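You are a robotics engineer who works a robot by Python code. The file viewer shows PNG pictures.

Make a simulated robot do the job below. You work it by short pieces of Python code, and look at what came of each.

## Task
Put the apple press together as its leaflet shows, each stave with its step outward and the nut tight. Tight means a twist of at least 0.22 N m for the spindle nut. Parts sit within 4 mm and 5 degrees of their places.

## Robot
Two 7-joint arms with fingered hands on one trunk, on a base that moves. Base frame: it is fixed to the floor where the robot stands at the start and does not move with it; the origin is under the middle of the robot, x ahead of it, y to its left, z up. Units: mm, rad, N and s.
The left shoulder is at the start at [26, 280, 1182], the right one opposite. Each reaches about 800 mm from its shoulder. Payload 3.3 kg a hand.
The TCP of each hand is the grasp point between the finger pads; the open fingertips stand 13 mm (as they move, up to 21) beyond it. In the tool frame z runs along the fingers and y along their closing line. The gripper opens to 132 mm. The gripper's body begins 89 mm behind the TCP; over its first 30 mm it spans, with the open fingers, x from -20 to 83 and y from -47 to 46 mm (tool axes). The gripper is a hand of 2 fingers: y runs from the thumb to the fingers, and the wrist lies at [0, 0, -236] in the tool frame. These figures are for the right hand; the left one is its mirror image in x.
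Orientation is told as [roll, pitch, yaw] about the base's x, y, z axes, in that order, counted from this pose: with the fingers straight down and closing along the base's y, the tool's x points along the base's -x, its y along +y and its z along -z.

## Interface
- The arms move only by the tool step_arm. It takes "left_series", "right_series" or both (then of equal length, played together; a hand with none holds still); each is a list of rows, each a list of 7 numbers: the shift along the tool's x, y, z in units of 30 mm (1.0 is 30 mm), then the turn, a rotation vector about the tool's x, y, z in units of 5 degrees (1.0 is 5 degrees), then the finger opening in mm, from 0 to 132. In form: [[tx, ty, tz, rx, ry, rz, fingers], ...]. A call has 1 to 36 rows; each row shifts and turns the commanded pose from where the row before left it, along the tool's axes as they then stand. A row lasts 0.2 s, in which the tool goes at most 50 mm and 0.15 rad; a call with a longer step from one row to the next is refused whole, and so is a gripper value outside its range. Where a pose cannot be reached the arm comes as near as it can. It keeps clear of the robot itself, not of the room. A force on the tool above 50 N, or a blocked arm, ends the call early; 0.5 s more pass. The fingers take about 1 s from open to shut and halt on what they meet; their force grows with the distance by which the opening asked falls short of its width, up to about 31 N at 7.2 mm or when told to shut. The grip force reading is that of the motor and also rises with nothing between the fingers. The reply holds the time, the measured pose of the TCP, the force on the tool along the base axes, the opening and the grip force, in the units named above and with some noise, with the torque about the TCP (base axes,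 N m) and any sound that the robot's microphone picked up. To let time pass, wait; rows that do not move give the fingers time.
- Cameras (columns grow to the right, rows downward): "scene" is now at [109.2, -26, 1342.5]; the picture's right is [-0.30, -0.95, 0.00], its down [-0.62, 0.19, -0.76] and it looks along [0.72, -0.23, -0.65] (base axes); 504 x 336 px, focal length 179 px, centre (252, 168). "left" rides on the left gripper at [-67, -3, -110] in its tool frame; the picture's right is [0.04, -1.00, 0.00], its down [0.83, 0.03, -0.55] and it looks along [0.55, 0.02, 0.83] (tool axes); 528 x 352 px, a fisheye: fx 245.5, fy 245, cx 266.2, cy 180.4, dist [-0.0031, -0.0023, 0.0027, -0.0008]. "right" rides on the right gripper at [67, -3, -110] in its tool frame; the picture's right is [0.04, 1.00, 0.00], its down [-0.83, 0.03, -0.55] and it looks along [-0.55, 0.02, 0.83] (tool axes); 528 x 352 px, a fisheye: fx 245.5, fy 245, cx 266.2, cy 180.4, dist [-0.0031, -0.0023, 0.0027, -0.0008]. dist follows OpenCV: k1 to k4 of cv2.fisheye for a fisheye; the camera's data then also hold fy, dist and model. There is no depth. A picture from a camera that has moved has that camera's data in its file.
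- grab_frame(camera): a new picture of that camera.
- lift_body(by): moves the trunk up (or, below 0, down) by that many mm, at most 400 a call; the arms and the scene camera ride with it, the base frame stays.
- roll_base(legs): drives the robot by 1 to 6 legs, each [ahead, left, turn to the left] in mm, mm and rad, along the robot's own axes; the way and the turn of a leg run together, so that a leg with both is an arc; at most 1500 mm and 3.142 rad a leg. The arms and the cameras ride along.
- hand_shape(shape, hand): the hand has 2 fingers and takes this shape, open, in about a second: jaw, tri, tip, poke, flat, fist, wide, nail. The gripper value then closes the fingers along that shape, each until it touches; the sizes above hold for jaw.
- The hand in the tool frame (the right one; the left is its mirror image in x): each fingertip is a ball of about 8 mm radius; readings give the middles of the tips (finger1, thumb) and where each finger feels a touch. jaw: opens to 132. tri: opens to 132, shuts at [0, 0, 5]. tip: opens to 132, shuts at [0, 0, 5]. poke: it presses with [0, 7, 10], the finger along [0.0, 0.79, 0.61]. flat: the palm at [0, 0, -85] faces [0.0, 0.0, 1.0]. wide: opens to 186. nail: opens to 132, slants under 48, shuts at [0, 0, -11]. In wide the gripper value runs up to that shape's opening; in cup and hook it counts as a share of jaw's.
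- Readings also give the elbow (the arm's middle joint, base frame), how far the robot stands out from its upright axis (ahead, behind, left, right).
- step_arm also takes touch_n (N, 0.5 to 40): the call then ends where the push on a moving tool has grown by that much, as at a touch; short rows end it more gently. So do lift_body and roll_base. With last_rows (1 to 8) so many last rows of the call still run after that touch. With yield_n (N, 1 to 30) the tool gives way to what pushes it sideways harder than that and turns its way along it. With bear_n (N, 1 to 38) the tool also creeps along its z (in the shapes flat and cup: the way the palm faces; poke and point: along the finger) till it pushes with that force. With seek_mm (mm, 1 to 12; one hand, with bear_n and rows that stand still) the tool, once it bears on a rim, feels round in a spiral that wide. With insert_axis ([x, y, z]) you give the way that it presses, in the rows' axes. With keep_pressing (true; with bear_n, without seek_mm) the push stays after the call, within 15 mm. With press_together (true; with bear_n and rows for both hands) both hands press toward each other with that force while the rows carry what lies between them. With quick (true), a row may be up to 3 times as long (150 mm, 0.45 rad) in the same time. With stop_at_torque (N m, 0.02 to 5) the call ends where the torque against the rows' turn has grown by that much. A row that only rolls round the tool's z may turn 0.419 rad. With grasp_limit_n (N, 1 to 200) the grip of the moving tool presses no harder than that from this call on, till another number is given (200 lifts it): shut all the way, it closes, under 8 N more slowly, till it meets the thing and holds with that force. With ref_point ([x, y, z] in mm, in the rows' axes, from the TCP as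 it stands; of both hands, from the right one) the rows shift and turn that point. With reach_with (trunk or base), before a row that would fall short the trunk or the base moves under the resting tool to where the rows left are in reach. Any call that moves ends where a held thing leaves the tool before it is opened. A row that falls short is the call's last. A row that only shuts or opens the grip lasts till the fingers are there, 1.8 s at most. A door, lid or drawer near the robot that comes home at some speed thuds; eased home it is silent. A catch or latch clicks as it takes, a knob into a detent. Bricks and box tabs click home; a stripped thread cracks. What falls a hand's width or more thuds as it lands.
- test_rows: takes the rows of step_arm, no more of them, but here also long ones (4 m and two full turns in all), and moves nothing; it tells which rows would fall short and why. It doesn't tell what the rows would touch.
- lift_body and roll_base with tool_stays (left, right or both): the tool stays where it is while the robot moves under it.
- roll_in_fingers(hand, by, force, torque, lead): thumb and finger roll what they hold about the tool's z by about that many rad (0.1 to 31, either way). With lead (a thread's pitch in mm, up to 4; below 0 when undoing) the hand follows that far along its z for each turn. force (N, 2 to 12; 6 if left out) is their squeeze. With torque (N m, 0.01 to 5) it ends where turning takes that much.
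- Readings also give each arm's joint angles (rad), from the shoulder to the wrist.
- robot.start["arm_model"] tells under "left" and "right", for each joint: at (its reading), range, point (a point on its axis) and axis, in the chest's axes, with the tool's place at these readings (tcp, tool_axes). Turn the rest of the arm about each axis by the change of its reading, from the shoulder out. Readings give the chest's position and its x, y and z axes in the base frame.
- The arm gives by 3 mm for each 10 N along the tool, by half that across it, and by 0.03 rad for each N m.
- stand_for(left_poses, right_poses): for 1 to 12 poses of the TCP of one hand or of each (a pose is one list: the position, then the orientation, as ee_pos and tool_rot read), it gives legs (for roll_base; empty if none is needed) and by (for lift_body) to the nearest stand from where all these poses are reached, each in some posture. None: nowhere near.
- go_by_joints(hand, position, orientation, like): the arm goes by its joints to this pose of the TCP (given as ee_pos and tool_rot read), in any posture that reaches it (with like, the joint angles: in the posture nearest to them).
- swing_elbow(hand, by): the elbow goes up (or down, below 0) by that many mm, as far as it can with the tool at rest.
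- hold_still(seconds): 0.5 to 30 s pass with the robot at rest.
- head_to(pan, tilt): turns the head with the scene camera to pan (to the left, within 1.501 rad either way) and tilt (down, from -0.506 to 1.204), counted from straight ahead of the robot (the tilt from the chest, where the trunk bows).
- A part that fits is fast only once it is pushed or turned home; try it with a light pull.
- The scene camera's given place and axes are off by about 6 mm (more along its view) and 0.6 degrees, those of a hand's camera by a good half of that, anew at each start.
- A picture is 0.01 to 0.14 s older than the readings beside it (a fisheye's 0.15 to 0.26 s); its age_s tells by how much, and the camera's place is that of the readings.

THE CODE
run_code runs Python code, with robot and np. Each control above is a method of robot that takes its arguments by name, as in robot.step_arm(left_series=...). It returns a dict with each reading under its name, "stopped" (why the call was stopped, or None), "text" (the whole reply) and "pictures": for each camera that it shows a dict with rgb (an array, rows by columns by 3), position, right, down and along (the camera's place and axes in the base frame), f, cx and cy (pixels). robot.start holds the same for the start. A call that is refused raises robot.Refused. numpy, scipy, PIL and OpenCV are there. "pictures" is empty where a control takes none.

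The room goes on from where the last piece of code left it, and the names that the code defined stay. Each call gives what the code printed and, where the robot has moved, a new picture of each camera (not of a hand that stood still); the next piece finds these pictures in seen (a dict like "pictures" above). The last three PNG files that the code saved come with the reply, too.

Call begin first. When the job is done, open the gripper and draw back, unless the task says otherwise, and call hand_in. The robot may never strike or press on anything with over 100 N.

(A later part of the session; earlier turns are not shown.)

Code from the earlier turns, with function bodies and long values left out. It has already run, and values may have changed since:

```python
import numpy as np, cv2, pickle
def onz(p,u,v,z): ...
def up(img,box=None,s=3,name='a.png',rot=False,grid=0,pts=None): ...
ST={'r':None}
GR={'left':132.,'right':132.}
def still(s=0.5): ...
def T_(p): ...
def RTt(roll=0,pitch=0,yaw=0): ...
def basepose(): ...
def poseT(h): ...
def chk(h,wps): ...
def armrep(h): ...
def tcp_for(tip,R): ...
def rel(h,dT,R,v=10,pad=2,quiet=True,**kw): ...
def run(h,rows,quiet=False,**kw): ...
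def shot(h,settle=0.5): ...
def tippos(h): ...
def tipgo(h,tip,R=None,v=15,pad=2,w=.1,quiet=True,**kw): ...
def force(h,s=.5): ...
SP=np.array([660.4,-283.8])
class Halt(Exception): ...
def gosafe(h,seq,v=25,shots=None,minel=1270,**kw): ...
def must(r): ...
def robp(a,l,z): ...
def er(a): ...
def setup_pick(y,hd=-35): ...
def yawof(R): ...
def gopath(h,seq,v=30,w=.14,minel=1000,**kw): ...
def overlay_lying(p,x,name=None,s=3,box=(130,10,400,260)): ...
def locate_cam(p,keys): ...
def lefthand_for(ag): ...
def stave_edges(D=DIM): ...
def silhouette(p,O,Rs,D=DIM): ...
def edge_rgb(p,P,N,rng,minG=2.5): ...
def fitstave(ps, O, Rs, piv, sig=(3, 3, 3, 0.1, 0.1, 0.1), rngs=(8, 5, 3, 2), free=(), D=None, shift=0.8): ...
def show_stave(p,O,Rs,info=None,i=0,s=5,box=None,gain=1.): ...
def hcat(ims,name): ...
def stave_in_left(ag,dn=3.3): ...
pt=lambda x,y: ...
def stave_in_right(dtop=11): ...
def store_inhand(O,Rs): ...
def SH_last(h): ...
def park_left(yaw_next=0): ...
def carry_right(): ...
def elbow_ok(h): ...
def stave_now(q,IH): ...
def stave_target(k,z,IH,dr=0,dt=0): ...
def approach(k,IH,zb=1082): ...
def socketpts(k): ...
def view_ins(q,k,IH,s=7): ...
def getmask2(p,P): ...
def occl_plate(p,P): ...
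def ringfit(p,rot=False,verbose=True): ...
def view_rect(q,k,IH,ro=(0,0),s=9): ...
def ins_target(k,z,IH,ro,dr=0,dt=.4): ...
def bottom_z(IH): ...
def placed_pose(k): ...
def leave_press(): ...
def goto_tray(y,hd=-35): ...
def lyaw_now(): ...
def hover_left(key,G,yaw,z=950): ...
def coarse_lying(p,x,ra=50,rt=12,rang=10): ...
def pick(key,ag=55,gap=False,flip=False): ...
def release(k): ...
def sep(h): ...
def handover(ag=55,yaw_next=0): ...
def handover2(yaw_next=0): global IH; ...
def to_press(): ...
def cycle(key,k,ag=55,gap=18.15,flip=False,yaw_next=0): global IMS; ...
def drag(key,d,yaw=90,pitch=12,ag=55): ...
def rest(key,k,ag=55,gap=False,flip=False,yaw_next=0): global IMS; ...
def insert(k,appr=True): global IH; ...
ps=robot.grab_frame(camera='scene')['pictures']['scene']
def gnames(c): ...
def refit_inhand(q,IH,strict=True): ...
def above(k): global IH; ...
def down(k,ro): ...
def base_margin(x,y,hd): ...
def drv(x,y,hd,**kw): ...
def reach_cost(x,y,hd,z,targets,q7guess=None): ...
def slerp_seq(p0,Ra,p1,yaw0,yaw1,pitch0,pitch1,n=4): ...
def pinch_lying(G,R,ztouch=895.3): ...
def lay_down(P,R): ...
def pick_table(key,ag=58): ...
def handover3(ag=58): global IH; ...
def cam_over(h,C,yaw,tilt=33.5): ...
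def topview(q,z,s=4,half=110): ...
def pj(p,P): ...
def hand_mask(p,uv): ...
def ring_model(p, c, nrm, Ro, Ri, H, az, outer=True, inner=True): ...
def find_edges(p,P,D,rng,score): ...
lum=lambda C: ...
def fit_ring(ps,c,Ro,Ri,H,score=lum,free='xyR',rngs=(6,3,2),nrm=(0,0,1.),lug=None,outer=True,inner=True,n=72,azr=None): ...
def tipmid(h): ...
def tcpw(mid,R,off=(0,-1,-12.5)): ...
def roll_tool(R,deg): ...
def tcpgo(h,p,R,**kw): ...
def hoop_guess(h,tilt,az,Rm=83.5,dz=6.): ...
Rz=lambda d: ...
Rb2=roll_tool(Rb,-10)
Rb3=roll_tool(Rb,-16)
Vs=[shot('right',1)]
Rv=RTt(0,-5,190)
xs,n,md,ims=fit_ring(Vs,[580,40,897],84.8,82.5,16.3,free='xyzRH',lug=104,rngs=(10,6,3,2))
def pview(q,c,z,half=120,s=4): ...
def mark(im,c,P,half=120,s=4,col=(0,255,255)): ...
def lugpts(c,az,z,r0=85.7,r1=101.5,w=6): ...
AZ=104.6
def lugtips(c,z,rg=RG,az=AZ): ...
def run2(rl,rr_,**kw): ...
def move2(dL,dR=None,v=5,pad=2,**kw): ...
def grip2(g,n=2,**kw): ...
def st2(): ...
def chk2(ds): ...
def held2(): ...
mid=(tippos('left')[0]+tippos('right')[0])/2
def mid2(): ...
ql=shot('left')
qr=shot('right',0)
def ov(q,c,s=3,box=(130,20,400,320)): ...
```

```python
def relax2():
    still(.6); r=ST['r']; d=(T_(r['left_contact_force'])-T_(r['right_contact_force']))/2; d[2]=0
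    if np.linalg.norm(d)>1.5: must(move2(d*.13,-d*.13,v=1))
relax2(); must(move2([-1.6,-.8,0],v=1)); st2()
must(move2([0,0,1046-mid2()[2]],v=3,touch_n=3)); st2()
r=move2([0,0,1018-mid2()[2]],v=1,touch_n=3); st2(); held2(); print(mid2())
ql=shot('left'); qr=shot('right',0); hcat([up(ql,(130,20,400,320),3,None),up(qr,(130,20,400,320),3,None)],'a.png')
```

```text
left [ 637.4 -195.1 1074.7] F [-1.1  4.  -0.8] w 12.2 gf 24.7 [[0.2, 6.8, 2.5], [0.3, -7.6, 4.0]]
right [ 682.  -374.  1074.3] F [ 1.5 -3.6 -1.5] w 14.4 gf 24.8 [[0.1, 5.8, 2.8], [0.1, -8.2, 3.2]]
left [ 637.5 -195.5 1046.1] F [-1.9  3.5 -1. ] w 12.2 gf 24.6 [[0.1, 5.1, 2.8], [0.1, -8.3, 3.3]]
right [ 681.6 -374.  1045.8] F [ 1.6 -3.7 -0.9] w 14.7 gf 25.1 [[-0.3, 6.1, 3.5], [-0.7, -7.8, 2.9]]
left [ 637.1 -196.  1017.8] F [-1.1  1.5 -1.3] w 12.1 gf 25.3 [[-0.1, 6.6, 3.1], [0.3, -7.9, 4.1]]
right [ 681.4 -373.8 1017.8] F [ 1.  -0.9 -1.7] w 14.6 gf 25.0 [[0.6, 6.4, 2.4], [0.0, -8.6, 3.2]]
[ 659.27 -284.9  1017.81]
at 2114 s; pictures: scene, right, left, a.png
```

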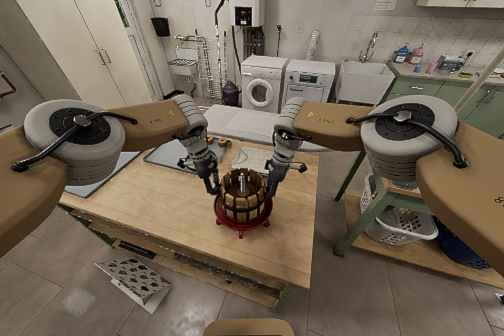

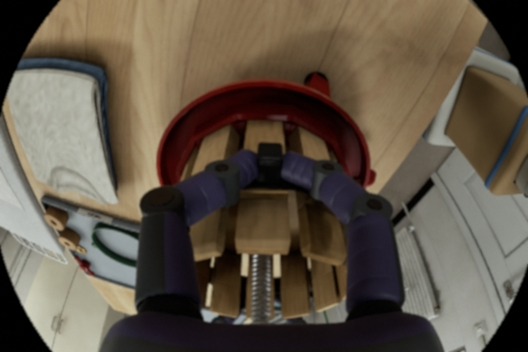

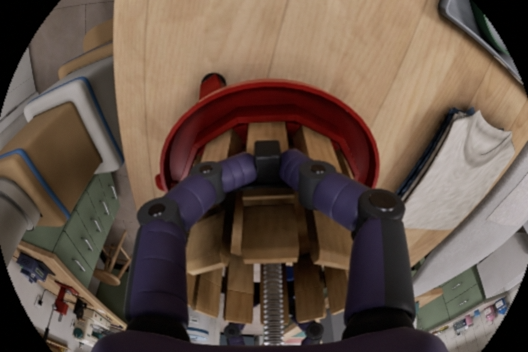

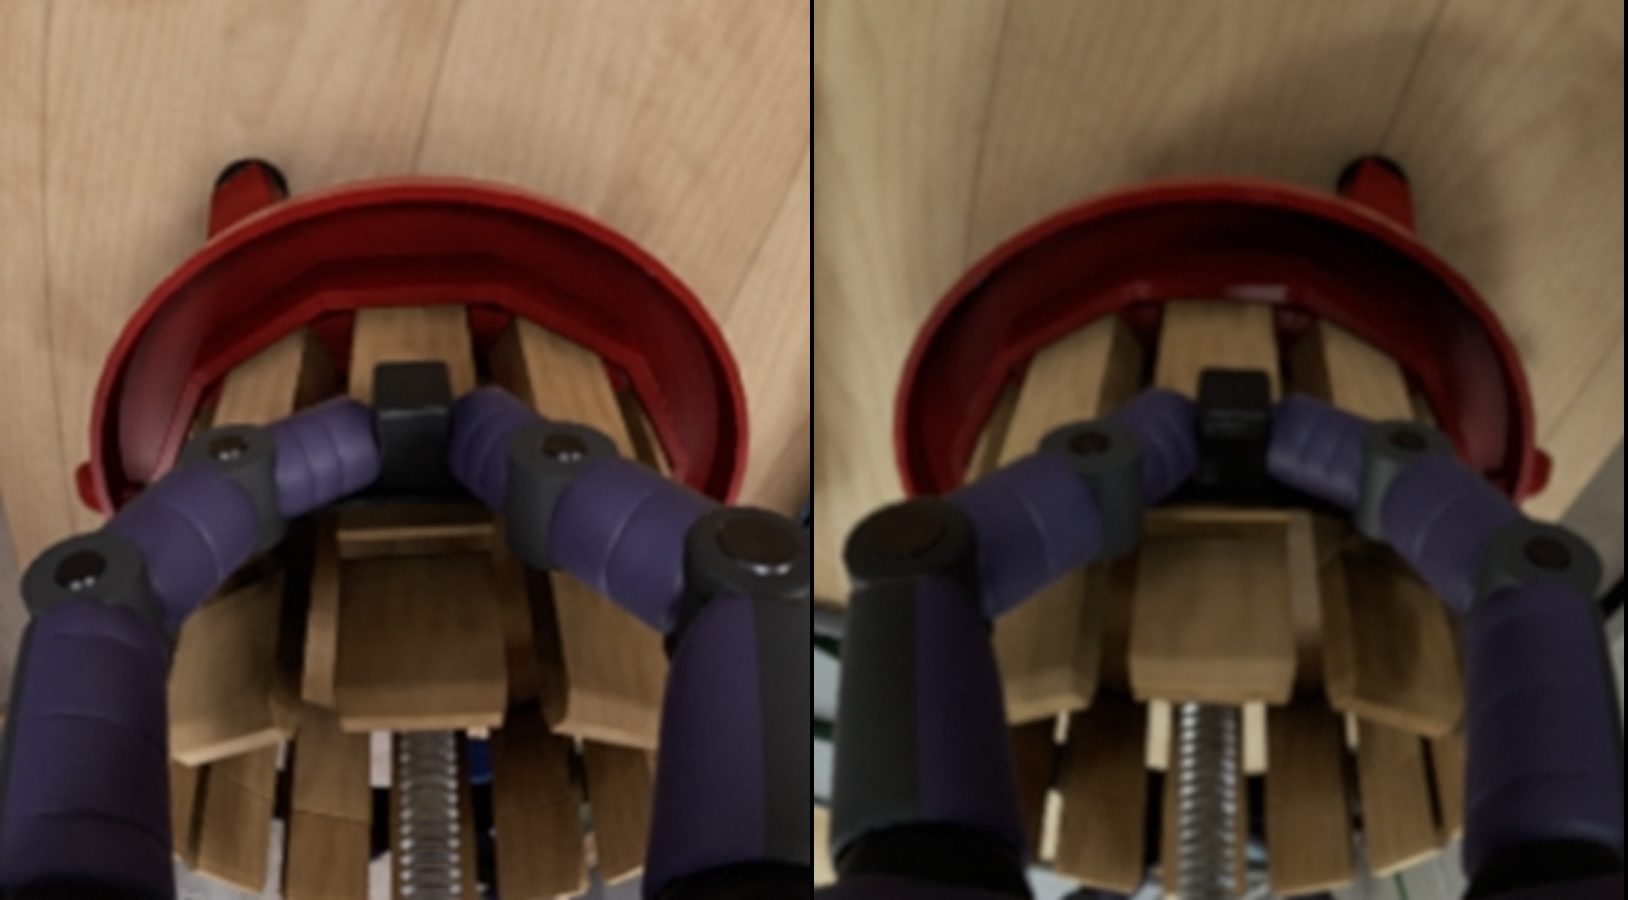

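```python
r=move2([0,0,968-mid2()[2]],v=2.5,touch_n=3); st2(); held2(); print(mid2())
assert not r['stopped']
r=move2([0,0,954-mid2()[2]],v=.7,touch_n=2.5); st2(); print(mid2())
ql=shot('left'); qr=shot('right',0); hcat([up(ql,(130,20,400,320),3,None),up(qr,(130,20,400,320),3,None)],'a.png')
ps=robot.grab_frame(camera='scene')['pictures']['scene']; hcat([up(ps,(190,140,300,250),7,None)],'b.png')
```

```text
STOP stopped in row 20 (right hand): the force on the tool changed by as much as was asked; the commanded pose now 
left [ 636.3 -197.1  971.7] F [-0.8  2.9 -1.1] w 12.1 gf 24.8 [[-0.4, 6.1, 2.8], [0.4, -7.7, 4.2]]
right [ 681.  -373.7  971.5] F [ 0.8 -3.7 -1.3] w 14.6 gf 25.0 [[0.5, 6.6, 3.1], [0.1, -8.7, 3.6]]
[ 658.68 -285.4   971.57]
Traceback (most recent call last):
  File "code179", line 2, in <module>
    assert not r['stopped']
           ^^^^^^^^^^^^^^^^
AssertionError
at 2119 s; pictures: scene, right, left
```

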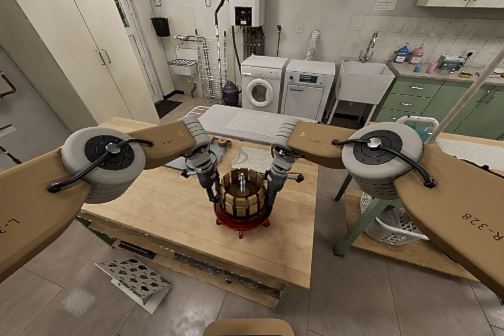

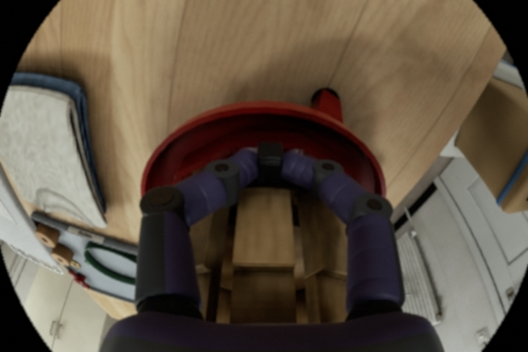

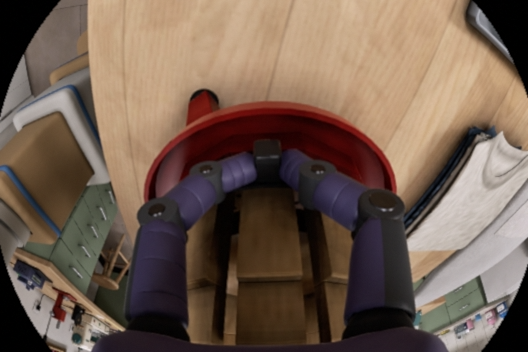

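```python
relax2()
r=move2([0,0,954-mid2()[2]],v=.7,touch_n=3); st2(); print(mid2())
ql=shot('left'); qr=shot('right',0); hcat([up(ql,(130,60,400,260),3,None),up(qr,(130,60,400,260),3,None)],'a.png')
ps=robot.grab_frame(camera='scene')['pictures']['scene']; hcat([up(ps,(190,140,300,250),7,None)],'b.png')
```

```text
STOP stopped in row 18 (left hand): the force on the tool changed by as much as was asked; the commanded pose now l
left [ 636.4 -195.9  960.8] F [-0.6  3.4  0.4] w 12.4 gf 24.6 [[0.1, 6.4, 2.9], [-0.2, -8.3, 3.5]]
right [ 682.5 -373.5  962.5] F [ 1.1 -2.9 -1.7] w 14.6 gf 25.5 [[0.1, 5.7, 2.6], [0.2, -8.0, 2.6]]
[ 659.43 -284.7   961.62]
at 2125 s; pictures: scene, right, left, a.png, b.png
```

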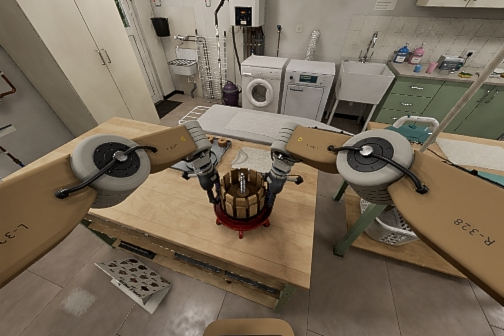

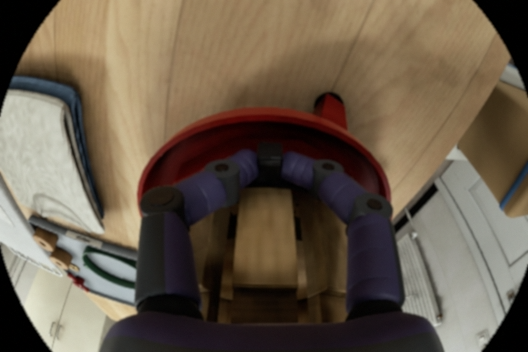

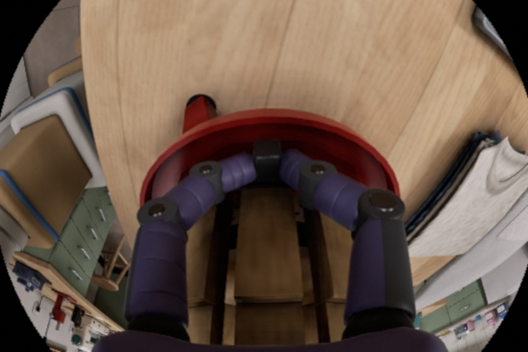

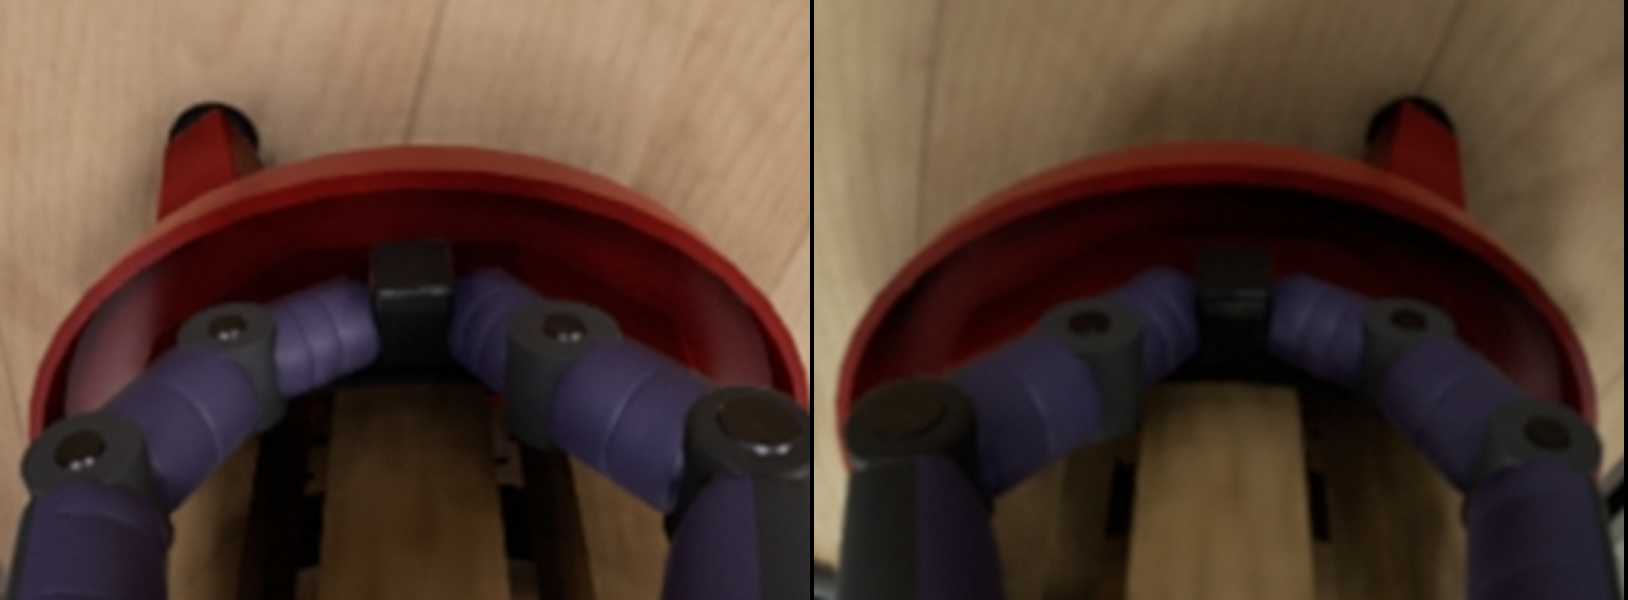

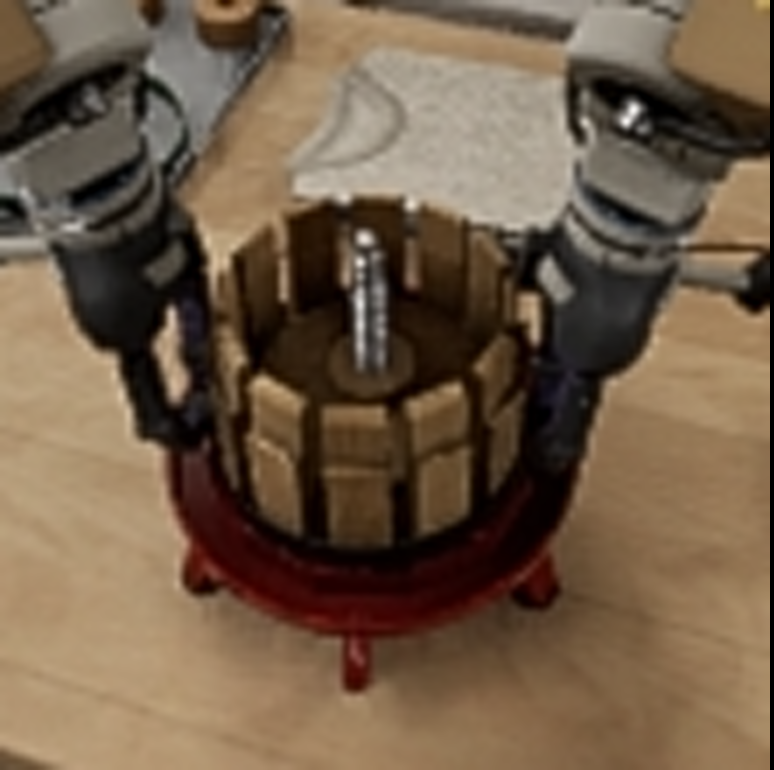

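```python
r=move2(np.r_[(er(AZ)*.3)[:2],0],np.r_[(-er(AZ)*.3)[:2],-2.2],v=.6); st2()
grip2(16,2); grip2(24,2); st2()
must(move2(np.r_[(er(AZ)*12)[:2],25],np.r_[(-er(AZ)*12)[:2],25],v=4,touch_n=3))
must(move2(np.r_[(er(AZ)*20)[:2],0],np.r_[(-er(AZ)*20)[:2],0],v=5))
ql=shot('left'); qr=shot('right',0); ims=[]
for q_,a0 in((ql,104.6),(qr,284.6)):
    x_,n,md,im=fit_ring([q_],[660,-284.5,967.3],85.76,83.2,17.8,free='z',lug=104.6,inner=False,azr=(a0-50,a0+50),n=24,rngs=(2,)); print(x_[:3],n,md)
    P=np.vstack([np.stack([660+85.7*np.cos(A_1),-284.5+85.7*np.sin(A_1),np.full(25,z_)],1) for z_ in(949.3,967.3) for A_1 in [np.radians(np.linspace(a0-60,a0+60,25))]])
    ims.append(up(q_,(130,60,400,260),3,None,pts=pj(q_,P)))
hcat(ims,'a.png')
```

```text
left [ 636.1 -195.5  960.7] F [ 0.3  3.1 -1.1] w 12.4 gf 25.2 [[-0.8, 6.6, 3.1], [-0.3, -7.9, 3.6]]
right [ 681.5 -373.6  960.2] F [ 1.  -2.4  1.7] w 14.7 gf 25.3 [[0.0, 6.1, 3.5], [-0.4, -8.4, 3.2]]
left [ 636.1 -195.5  960.7] F [0.2 2.2 0.8] w 16.6 gf 1.7 [[4.4, 9.8, 4.8], [3.3, -11.5, 4.7]]
right [ 681.5 -373.6  960.2] F [ 0.9 -0.8 -0.5] w 22.2 gf 0.0 [None, [-7.2, -16.3, 4.9]]
[ 660.   -284.5   967.45] [2] 0.1257573126198912
[ 660.   -284.5   968.55] [1] 0.015079490090321862
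at 2134 s; pictures: scene, right, left, a.png
```

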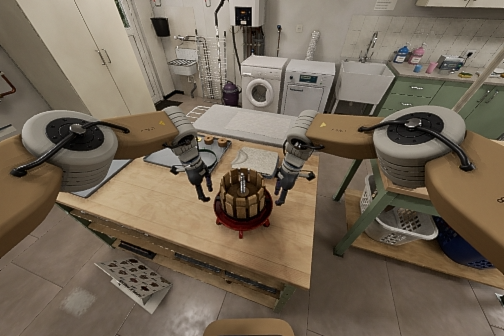

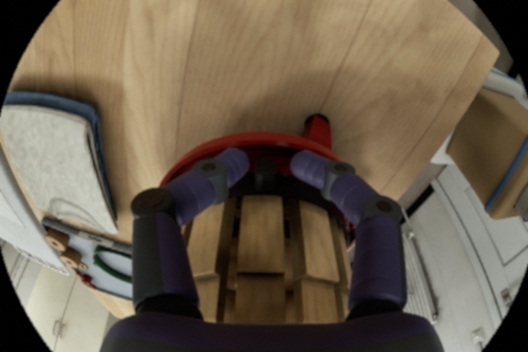

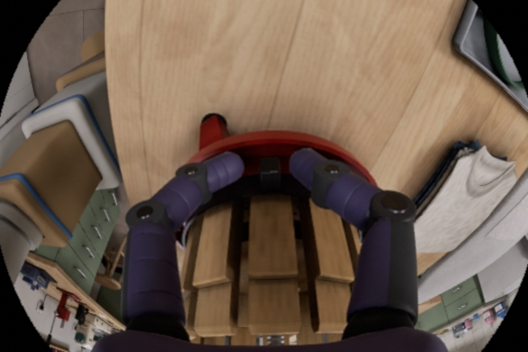

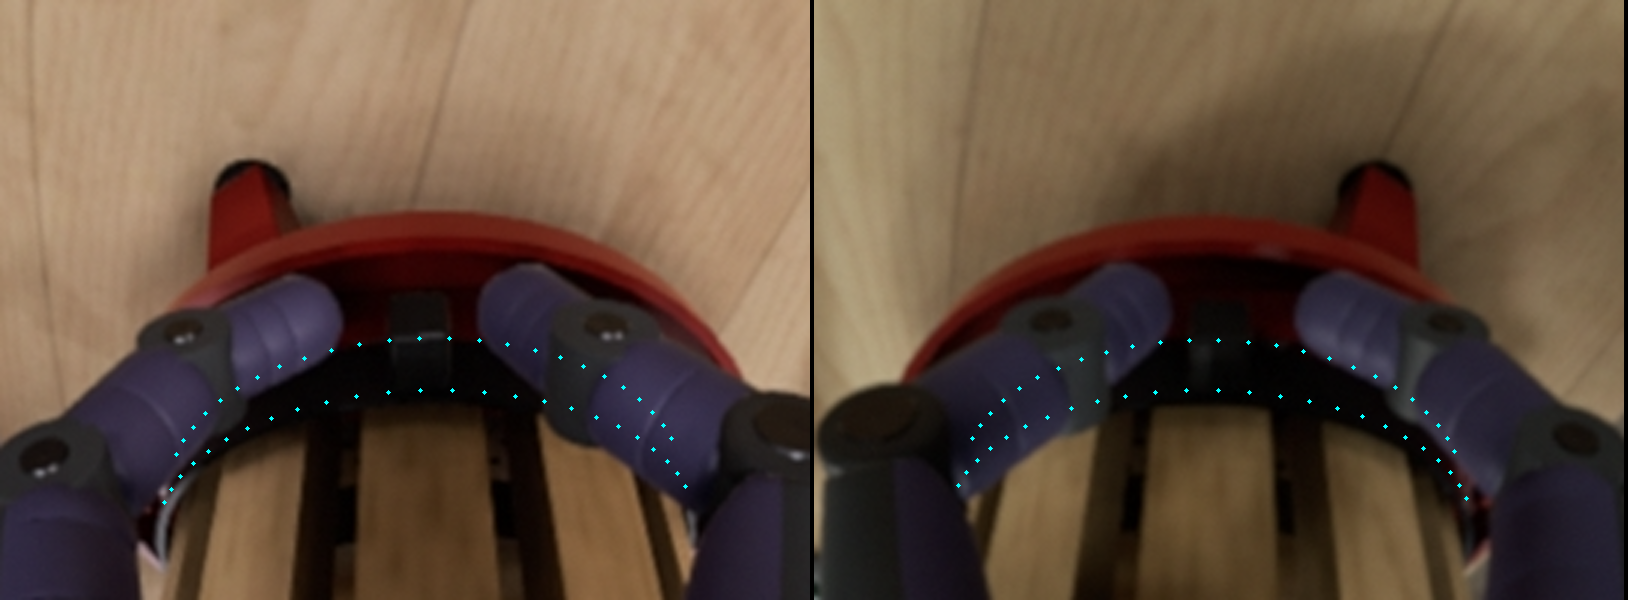

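```python
must(move2([0,0,170],v=10)); hd=basepose()[2]
gopath('left',[(robp(350,240,1160),RTt(0,0,hd+100))],v=25)
gopath('right',[(robp(380,-160,1170),RTt(0,0,hd+80))],v=25); armrep('right'); armrep('left')
drv(120,-400,18); drv(120,-340,90); drv(220,-330,90); robot.head_to(pan=-1.0,tilt=0.65)
print(poseT('right')[0],yawof(poseT('right')[1]))
seq=[(np.array([560,80,1120.]),RTt(0,0,150)),(np.array([730,60,1050.]),RTt(0,-5,130)),(np.array([850,10,1000.]),RTt(0,-5,120))]
gosafe('right',seq,v=25); Vg=[shot('right',1)]
gosafe('right',[(np.array([828,-30,950.]),RTt(0,0,140))],v=15); Vg.append(shot('right',1))
grn=lambda C:-(C[...,1]-(C[...,0]+C[...,2])/2)/(C.mean(-1)+20)*150
xg,n,md,ims=fit_ring(Vg,[878,25,901],80.2,77.5,17.8,score=grn,free='xyzRH',lug=19,rngs=(12,6,3,2)); print(xg,n,md); hcat(ims,'a.png')
```

```text
q [ 2.16  0.27 -1.98  1.76 -1.23  0.51  0.06] elbow [ 529. -697. 1516.] chest z 1363.9
   q [ 2.22  0.56 -2.04  2.03 -1.23  0.43  0.02] elbow [ 271.    6. 1511.] chest z 1363.9
base [ 119.6 -399.5   17.9] STOP None
base [ 118.3 -343.5   89.8] STOP None
base [ 222.2 -327.5   89.8] STOP None
[ 374.04   51.72 1169.2 ] 170.05387359482833
right t 2155.5 pos [ 563.38   79.7  1120.  ] rpy [  0.2   0.2 150.2] F [0.4 0.1 0. ] M [ 0.05 -0.03  0.03] w 24.3 gf 0.0 STOP: None
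   q [ 2.12  0.68 -2.21  1.69 -1.25  0.38 -0.12] elbow [ 671.  -95. 1473.] chest z 1361.6
right t 2157.7 pos [ 731.29   60.23 1047.7 ] rpy [  0.2  -4.9 129.9] F [-0.1 -0.2  0.1] M [-0.03 -0.01 -0.01] w 24.3 gf 0.1 STOP: None
   q [ 1.98  1.09 -2.28  1.44 -1.17  0.26 -0.36] elbow [ 749. -160. 1408.] chest z 1363.1
right t 2159.3 pos [ 850.84    9.4  1001.1 ] rpy [  0.3  -5.  120.1] F [-0.4  0.2 -0.5] M [-0.02  0.   -0.03] w 24.3 gf 0.1 STOP: None
   q [ 1.78  1.23 -2.23  1.06 -1.12  0.34 -0.64] elbow [ 766. -190. 1366.] chest z 1358.4
right t 2161.7 pos [827.52 -30.38 949.3 ] rpy [  0.3   0.1 140. ] F [-0.5 -0.  -0.1] M [-0.01 -0.    0.  ] w 24.3 gf 0.1 STOP: None
   q [ 1.7   1.27 -2.27  1.28 -1.02  0.2  -0.82] elbow [ 774. -203. 1356.] chest z 1358.4
[878.53  24.97 899.69  80.34  76.94  13.26  -0.     0.  ] [106, 92] 0.3001369368332142
at 2163 s; pictures: scene, right, left, a.png
```

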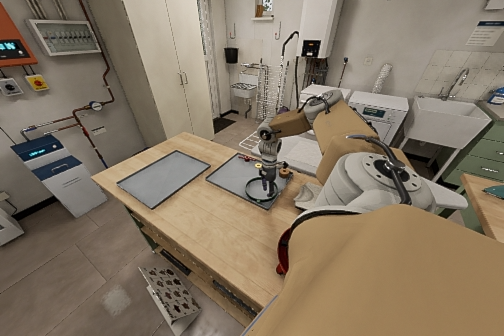

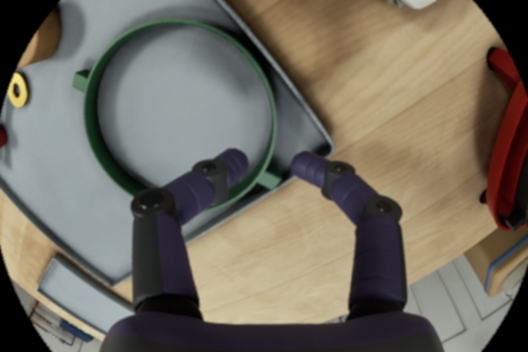

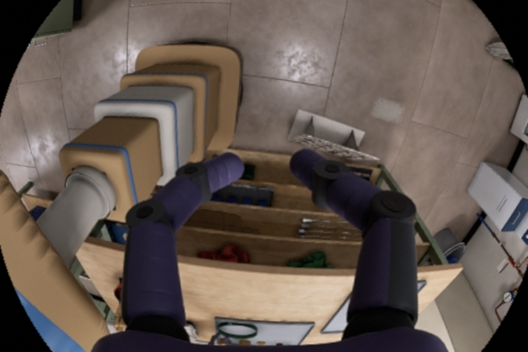

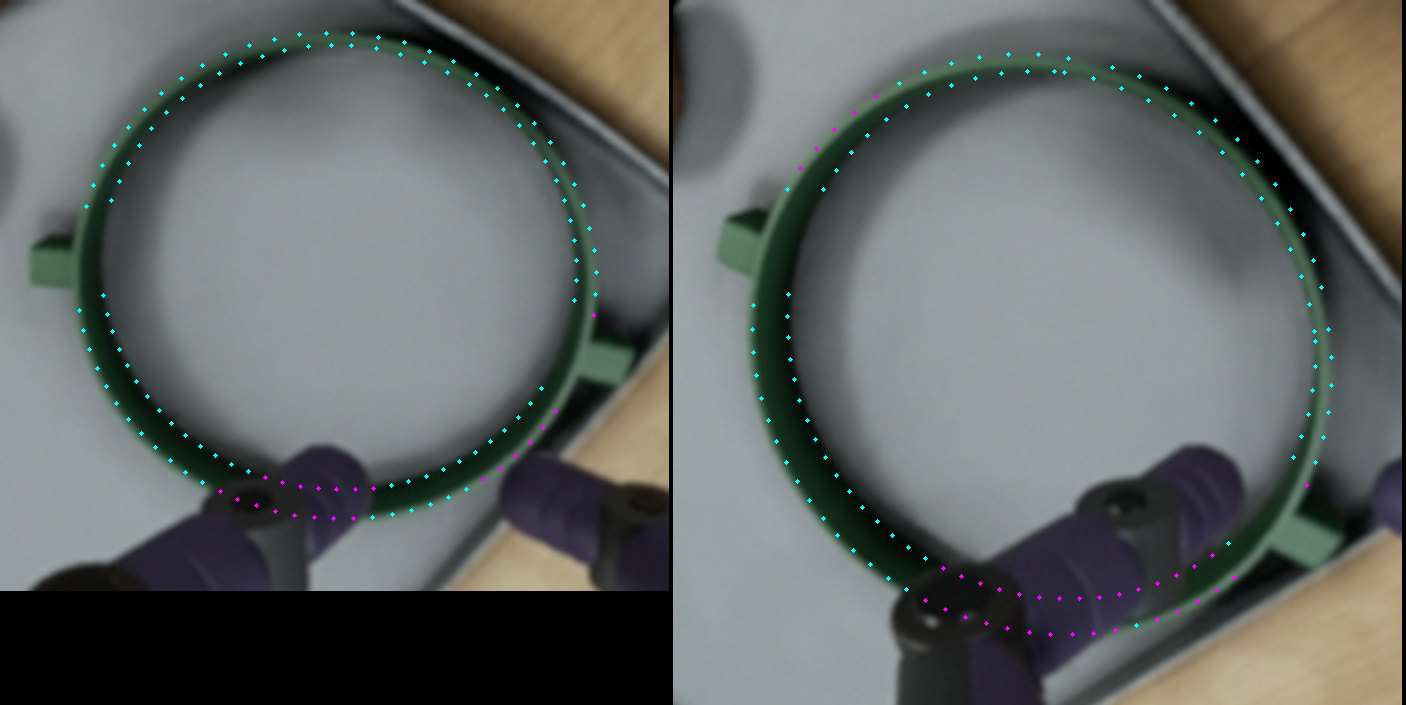

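```python
pvg=mark(pview(Vg[0],xg,900.5,s=3),xg,lugpts(xg,19,900.5,80,95),s=3)
azp=135.; Rp=RTt(0,0,azp-90+3)
gosafe('right',[(np.array([828,-10,975.]),RTt(0,0,100))],v=15); drv(220,-250,90)
Pw=np.r_[xg[:2],0]+er(azp)*78.7
seq=[(tcp_for(Pw+[0,0,935],Rp),Rp)]; print(chk('right',seq+[(Pw+[0,0,895],Rp),(Pw+[0,0,960],roll_tool(Rp,18))]))
gosafe('right',seq,v=15); q=shot('right',1)
xg2,n,md,ims=fit_ring([q],np.r_[xg[:2],900.5],80.3,77.,15,score=grn,free='xy',lug=19); print(xg2,n,md); hcat([pvg]+ims,'a.png')
```

```text
right t 2164.4 pos [826.3 -10.9 975.1] rpy [ 0.1  0.1 99.8] F [-0.7  0.4 -0.5] M [ 0.01  0.01 -0.01] w 24.3 gf 0.0 STOP: None
   q [ 1.67  1.25 -2.11  1.22 -1.16  0.18 -0.17] elbow [ 770. -190. 1358.] chest z 1358.4
base [ 217.3 -253.6   89.8] STOP None
every row is in reach
right t 2167.8 pos [823.04  82.05 937.7 ] rpy [-0.3  0.4 48. ] F [ 0.6  0.2 -0.3] M [-0.01 -0.   -0.02] w 24.3 gf 0.0 STOP: None
   q [ 1.42  1.14 -1.93  1.03 -1.11  0.19  0.68] elbow [ 752.  -90. 1329.] chest z 1359.1
[879.23  24.03 900.5   80.3   77.    15.     0.     0.  ] [98] 0.445661427161939
at 2169 s; pictures: scene, right, left, a.png
```

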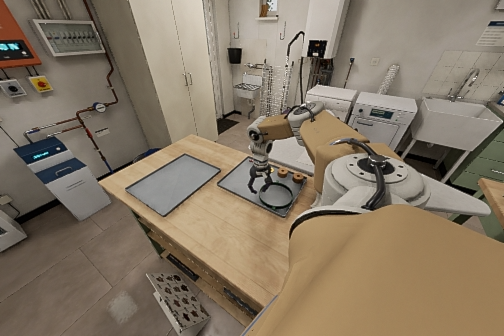

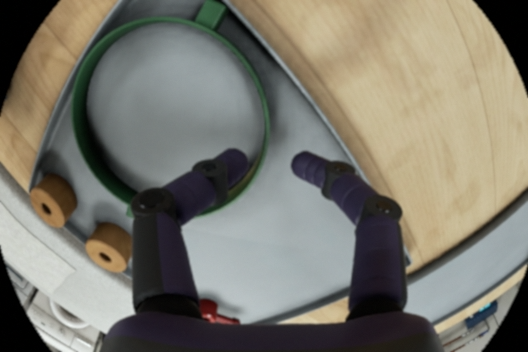

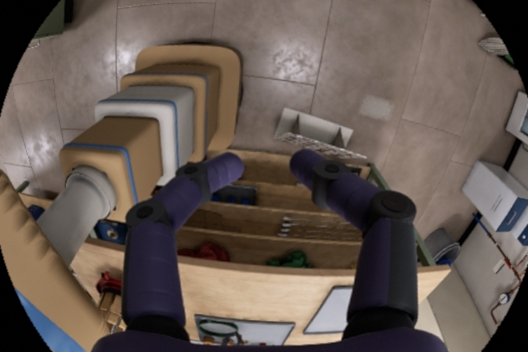

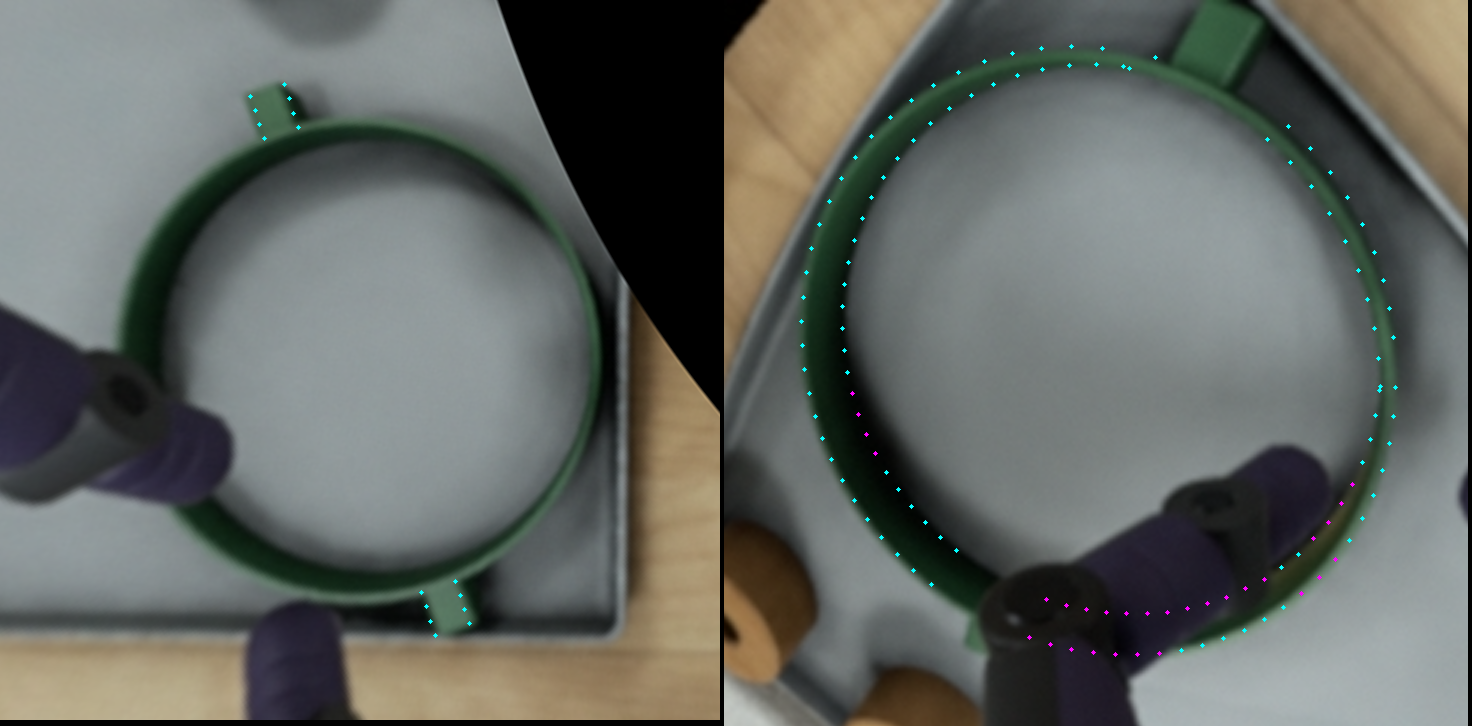

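```python
Pw=np.r_[(xg2[:2]+xg[:2])/2,0]+er(azp)*78.5
must(tipgo('right',Pw+[0,0,908],Rp,v=6,touch_n=2)); shot('right')
r=tipgo('right',Pw+[0,0,888],Rp,v=1,touch_n=2); print(tippos('right')[0]); assert r['stopped']
_,Rc=poseT('right'); must(rel('right',[0,0,1.],Rc,v=1)); I1=up(shot('right'),(180,80,360,240),4,None)
for g in (16,8): run('right',[[0,0,0,0,0,0,float(g)]]*2,quiet=True,grasp_limit_n=200)
r=must(run('right',[[0,0,0,0,0,0,0.]]*4,quiet=True)); print(r['right_width'],r['right_gripper_force'],r['right_fingertips'],r.get('right_touch'),force('right'),tippos('right')[0])
tp0,Rc=tippos('right'); ims=[I1]
for d_,rl in(([1,1,8],10),([3,3,20],16)):
    r=tipgo('right',tp0+d_,roll_tool(Rc,rl),v=1.5,w=.03); still(1.); r=ST['r']
    print(r['right_width'],r['right_gripper_force'],r.get('right_touch'),r['right_contact_force'],r['right_moment'])
q=shot('right'); c,nrm=hoop_guess('right',0,azp,78.5)
x4,n,md,im=fit_ring([q],c,80.3,77,15,score=grn,free='xyzt',lug=19,rngs=(12,8,5,3,2),nrm=nrm); print(x4,n,md,'tilt',np.degrees(x4[6:8])); hcat(ims+im,'a.png')
```

```text
right t 2174.8 pos [823.18  80.64 897.5 ] rpy [ 0.1 -0.2 47.6] F [ 0.4 -0.3  0.8] M [-0.04  0.   -0.04] w 25.0 gf 0.0 STOP: stopped in row 17 (right hand): the force on the tool changed by as much as was asked; the commanded pose now lies on the row's line, as far along as the tool got
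[823.19  80.66 892.9 ]
5.7 31.4 [[-0.3, 4.4, 2.0], [0.4, -7.4, 2.5]] [[0.4, 0.2, 2.1], [0.8, -2.3, 3.3]] [ 0.23 -0.77 -0.21] [823.66  81.   894.49]
5.5 30.4 [[1.2, -0.1, 4.0], [0.2, -2.7, 1.4]] [0.8, 0.3, -2.0] [0.06, 0.08, -0.01]
5.2 31.2 [[0.4, 1.4, 7.3], [0.5, -2.7, 2.5]] [-0.7, 1.1, -3.2] [0.12, 0.09, 0.04]
[887.51  32.4  918.43  80.3   77.    15.     0.01  -0.04] [97] 0.4506716390652785 tilt [ 0.7  -2.08]
at 2188 s; pictures: scene, right, a.png
```

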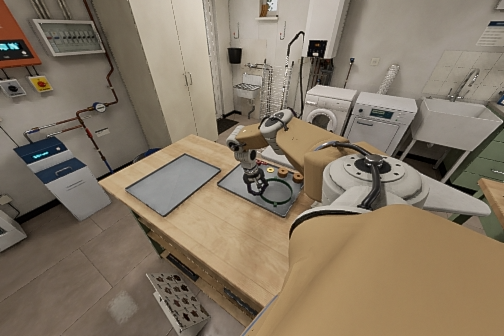

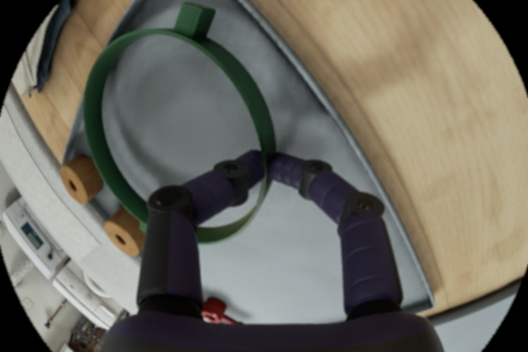

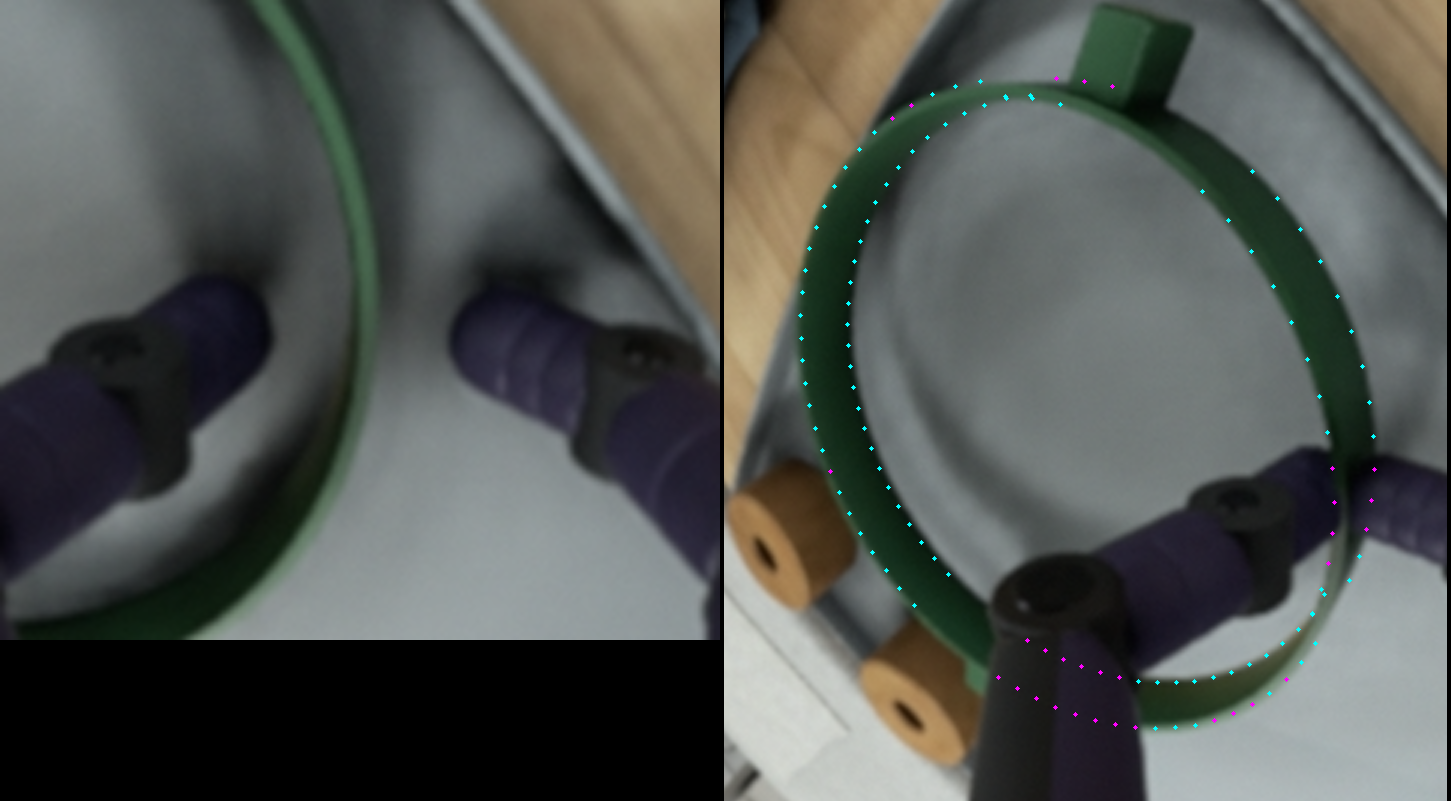

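```python
tp1,R1=tippos('right')
must(tipgo('right',tp1+[0,0,42],R1,v=5)); q=shot('right'); print(ST['r'].get('right_touch'))
x5,n,md,im=fit_ring([q],x4[:3]+[0,0,42],80.3,77,15,score=grn,free='xyzt',lug=24,rngs=(5,3,2),nrm=np.r_[x4[6:8],1]); print(x5,n,md,np.degrees(x5[6:8]))
Lg=onz(q,195,5,x5[2]-1); tp2,R2_=tippos('right')
azl=np.degrees(np.arctan2(*(Lg-x5[:3])[1::-1]))%180; azq=np.degrees(np.arctan2(*(tp2-x5[:3])[1::-1])); print(Lg,azl,azq)
hcat([mark(pview(q,x5,x5[2]-1,s=3),x5,lugpts(x5,azl,x5[2],80,95),s=3)],'a.png')
```

```text
[[-0.2, 0.7, 6.5], [0.1, -3.1, 2.2]]
[887.53  32.34 960.54  80.3   77.    15.     0.01  -0.03] [100] 0.47360558400432995 [ 0.85 -1.76]
[799.57  -7.29 959.54] 24.249705132343877 139.97146249282045
at 2191 s; pictures: scene, right, a.png
```

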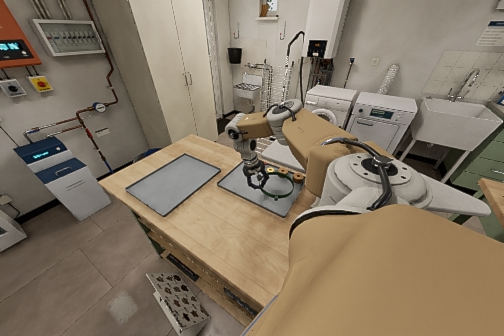

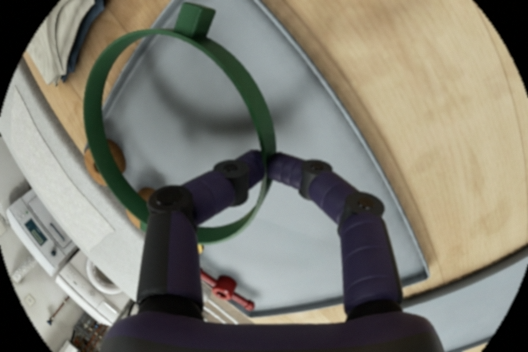

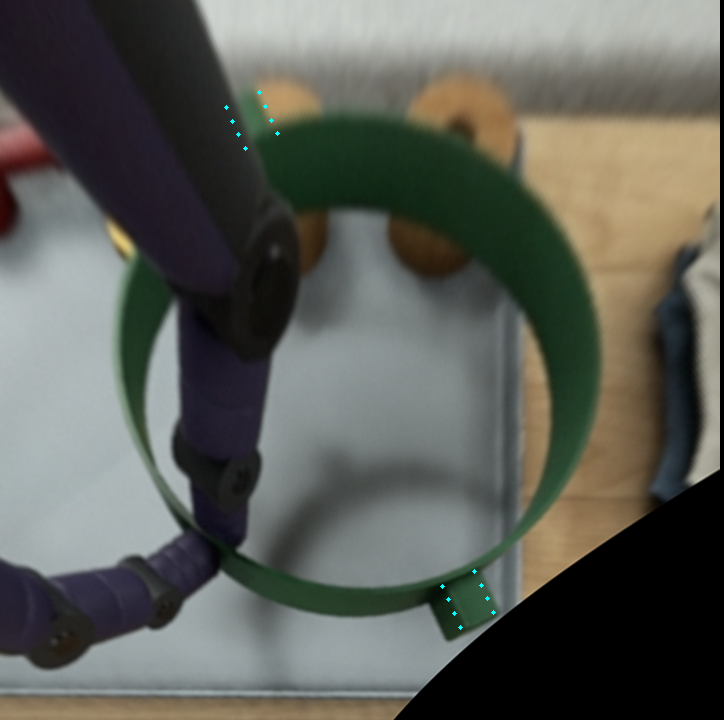

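```python
Ra=Rz(25)@R2_
gosafe('right',[(tcp_for(np.array([700,130,950.]),Ra),Ra)],v=12)
drv(220,-370,90); print(ST['r'].get('right_touch'),tippos('right')[0])
Rb=Rz(79.8)@R2_; Pst=np.array([583,42,0.])+er(azq+79.8)*79
seq=[(tcp_for(np.array([600,10,935.]),Rz(55)@R2_),Rz(55)@R2_),(tcp_for(Pst+[0,0,925],Rb),Rb)]
t_=chk('right',seq+[(tcp_for(Pst+[0,0,888],Rb),Rb)]); print(t_); assert 'every' in t_
gosafe('right',seq,v=10)
must(tipgo('right',Pst+[0,0,902],Rb,v=4,touch_n=3)); print(force('right'))
Rb2=roll_tool(Rb,-9); must(tipgo('right',Pst+[0,0,895],Rb2,v=1.5,w=.03)); print(force('right'))
Rb3=roll_tool(Rb,-14); must(tipgo('right',Pst+[0,0,893],Rb3,v=1.5,w=.03)); print(force('right'))
r=tipgo('right',Pst+[0,0,885],Rb3,v=.8,touch_n=2.5); print(tippos('right')[0],force('right')); assert r['stopped']
for g in(8,16,26): run('right',[[0,0,0,0,0,0,float(g)]]*2,quiet=True)
_,Rc=poseT('right'); must(rel('right',[0,0,70],Rc,v=8)); Vs=[shot('right',1)]
Rv=RTt(0,-5,190); gosafe('right',[(np.array([590,40,1000.]),Rv)],v=15); Vs.append(shot('right',1))
xs,n,md,ims=fit_ring(Vs,[583,42,896],80.3,77,15,score=grn,free='xyzRH',lug=104,rngs=(10,6,3,2)); print(xs,n,md)
hcat(ims+[mark(pview(Vs[1],xs,xs[2],s=3),xs,lugpts(xs,104.6,xs[2],80,95),s=3)],'a.png')
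```

```text
right t 2194.2 pos [698.93 131.33 954.3 ] rpy [-15.9  -0.2  72.7] F [ 0.1  0.  -2.3] M [0.06 0.18 0.  ] w 5.1 gf 30.4 STOP: None
   q [ 1.54  0.8  -2.02  1.36 -1.31 -0.1   0.89] elbow [ 690.  -12. 1341.] chest z 1358.4
base [ 221.2 -364.7   89.8] STOP None
[[-0.4, 1.5, 6.5], [-0.6, -1.9, 2.2]] [702.19  15.88 950.78]
every row is in reach
right t 2198.7 pos [597.53   8.42 939.3 ] rpy [-16.   -0.2 102.8] F [ 0.1  0.3 -1.6] M [-0.02  0.14  0.  ] w 5.2 gf 30.9 STOP: None
   q [ 1.51  0.68 -2.01  1.7  -1.3  -0.31  0.83] elbow [ 665. -107. 1332.] chest z 1358.3
right t 2200.5 pos [543.42  -4.37 933.  ] rpy [-16.3   0.2 120.8] F [-0.9  0.3  0.1] M [-0.03  0.01 -0.01] w 0.3 gf 23.5 STOP: stopped in row 8 (right hand): the held thing left the tool; the commanded pose is now the measured one
   q [ 1.48  0.57 -2.04  1.83 -1.28 -0.42  0.74] elbow [ 638.  -90. 1325.] chest z 1361.9
Traceback (most recent call last):
  File "code186", line 7, in <module>
    gosafe('right',seq,v=10)
    ~~~~~~^^^^^^^^^^^^^^^^^^
  File "code44", line 8, in gosafe
    if r['stopped'] or elb(h)[2]<minel: raise Halt('stopped or elbow low')
                                        ^^^^^^^^^^^^^^^^^^^^^^^^^^^^^^^^^^
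Halt: stopped or elbow low
at 2200 s; pictures: scene, right, left
```

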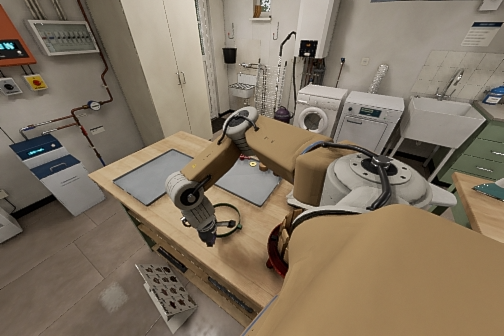

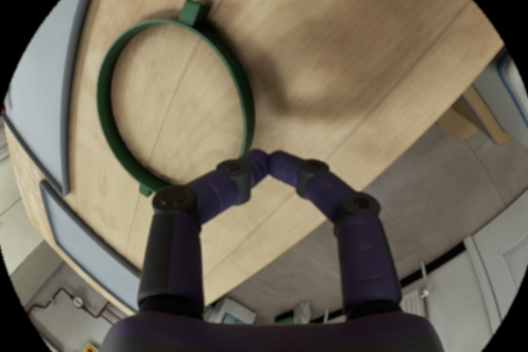

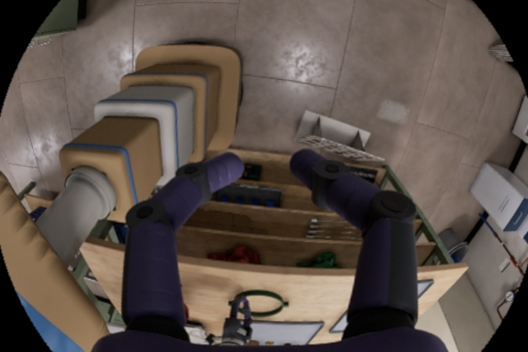

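```python
print([l for l in ST['r']['text'].split('\n') if 'heard' in l])
must(run('right',[[0,0,0,0,0,0,26.]]*3,quiet=True))
_,Rc=poseT('right'); must(rel('right',[0,0,40],Rc,v=8)); Vs=[shot('right',1)]
Rv=RTt(0,-5,185); gosafe('right',[(np.array([560,20,1000.]),RTt(0,0,150)),(np.array([615,45,1000.]),Rv)],v=15); Vs.append(shot('right',1))
im=pview(Vs[1],[610,45],895,s=3); hcat([im],'a.png')
g_=(im[...,1].astype(int)-im[...,0])>15; vv,uu=np.nonzero(g_); c0=np.array([610+120-(vv.min()+vv.max())/6,45+120-(uu.min()+uu.max())/6,895.]); print(c0)
```

```text
[]
right t 2206.7 pos [ 561.17   19.19 1000.9 ] rpy [  0.   -0.1 149.7] F [ 0.9 -0.4 -0.9] M [-0.01 -0.01  0.  ] w 24.7 gf 0.1 STOP: None
   q [ 1.76  0.75 -2.12  1.74 -1.13  0.06 -0.08] elbow [ 683. -118. 1392.] chest z 1361.8
right t 2208.4 pos [615.6   44.84 998.6 ] rpy [  -0.1   -5.  -175.1] F [0.8 0.5 0.2] M [-0.01 -0.02  0.01] w 24.7 gf 0.0 STOP: None
   q [ 1.77  0.83 -2.17  1.49 -1.09  0.24 -1.  ] elbow [ 703. -137. 1383.] chest z 1356.2
[635.33  45.33 895.  ]
at 2209 s; pictures: scene, right, a.png
```

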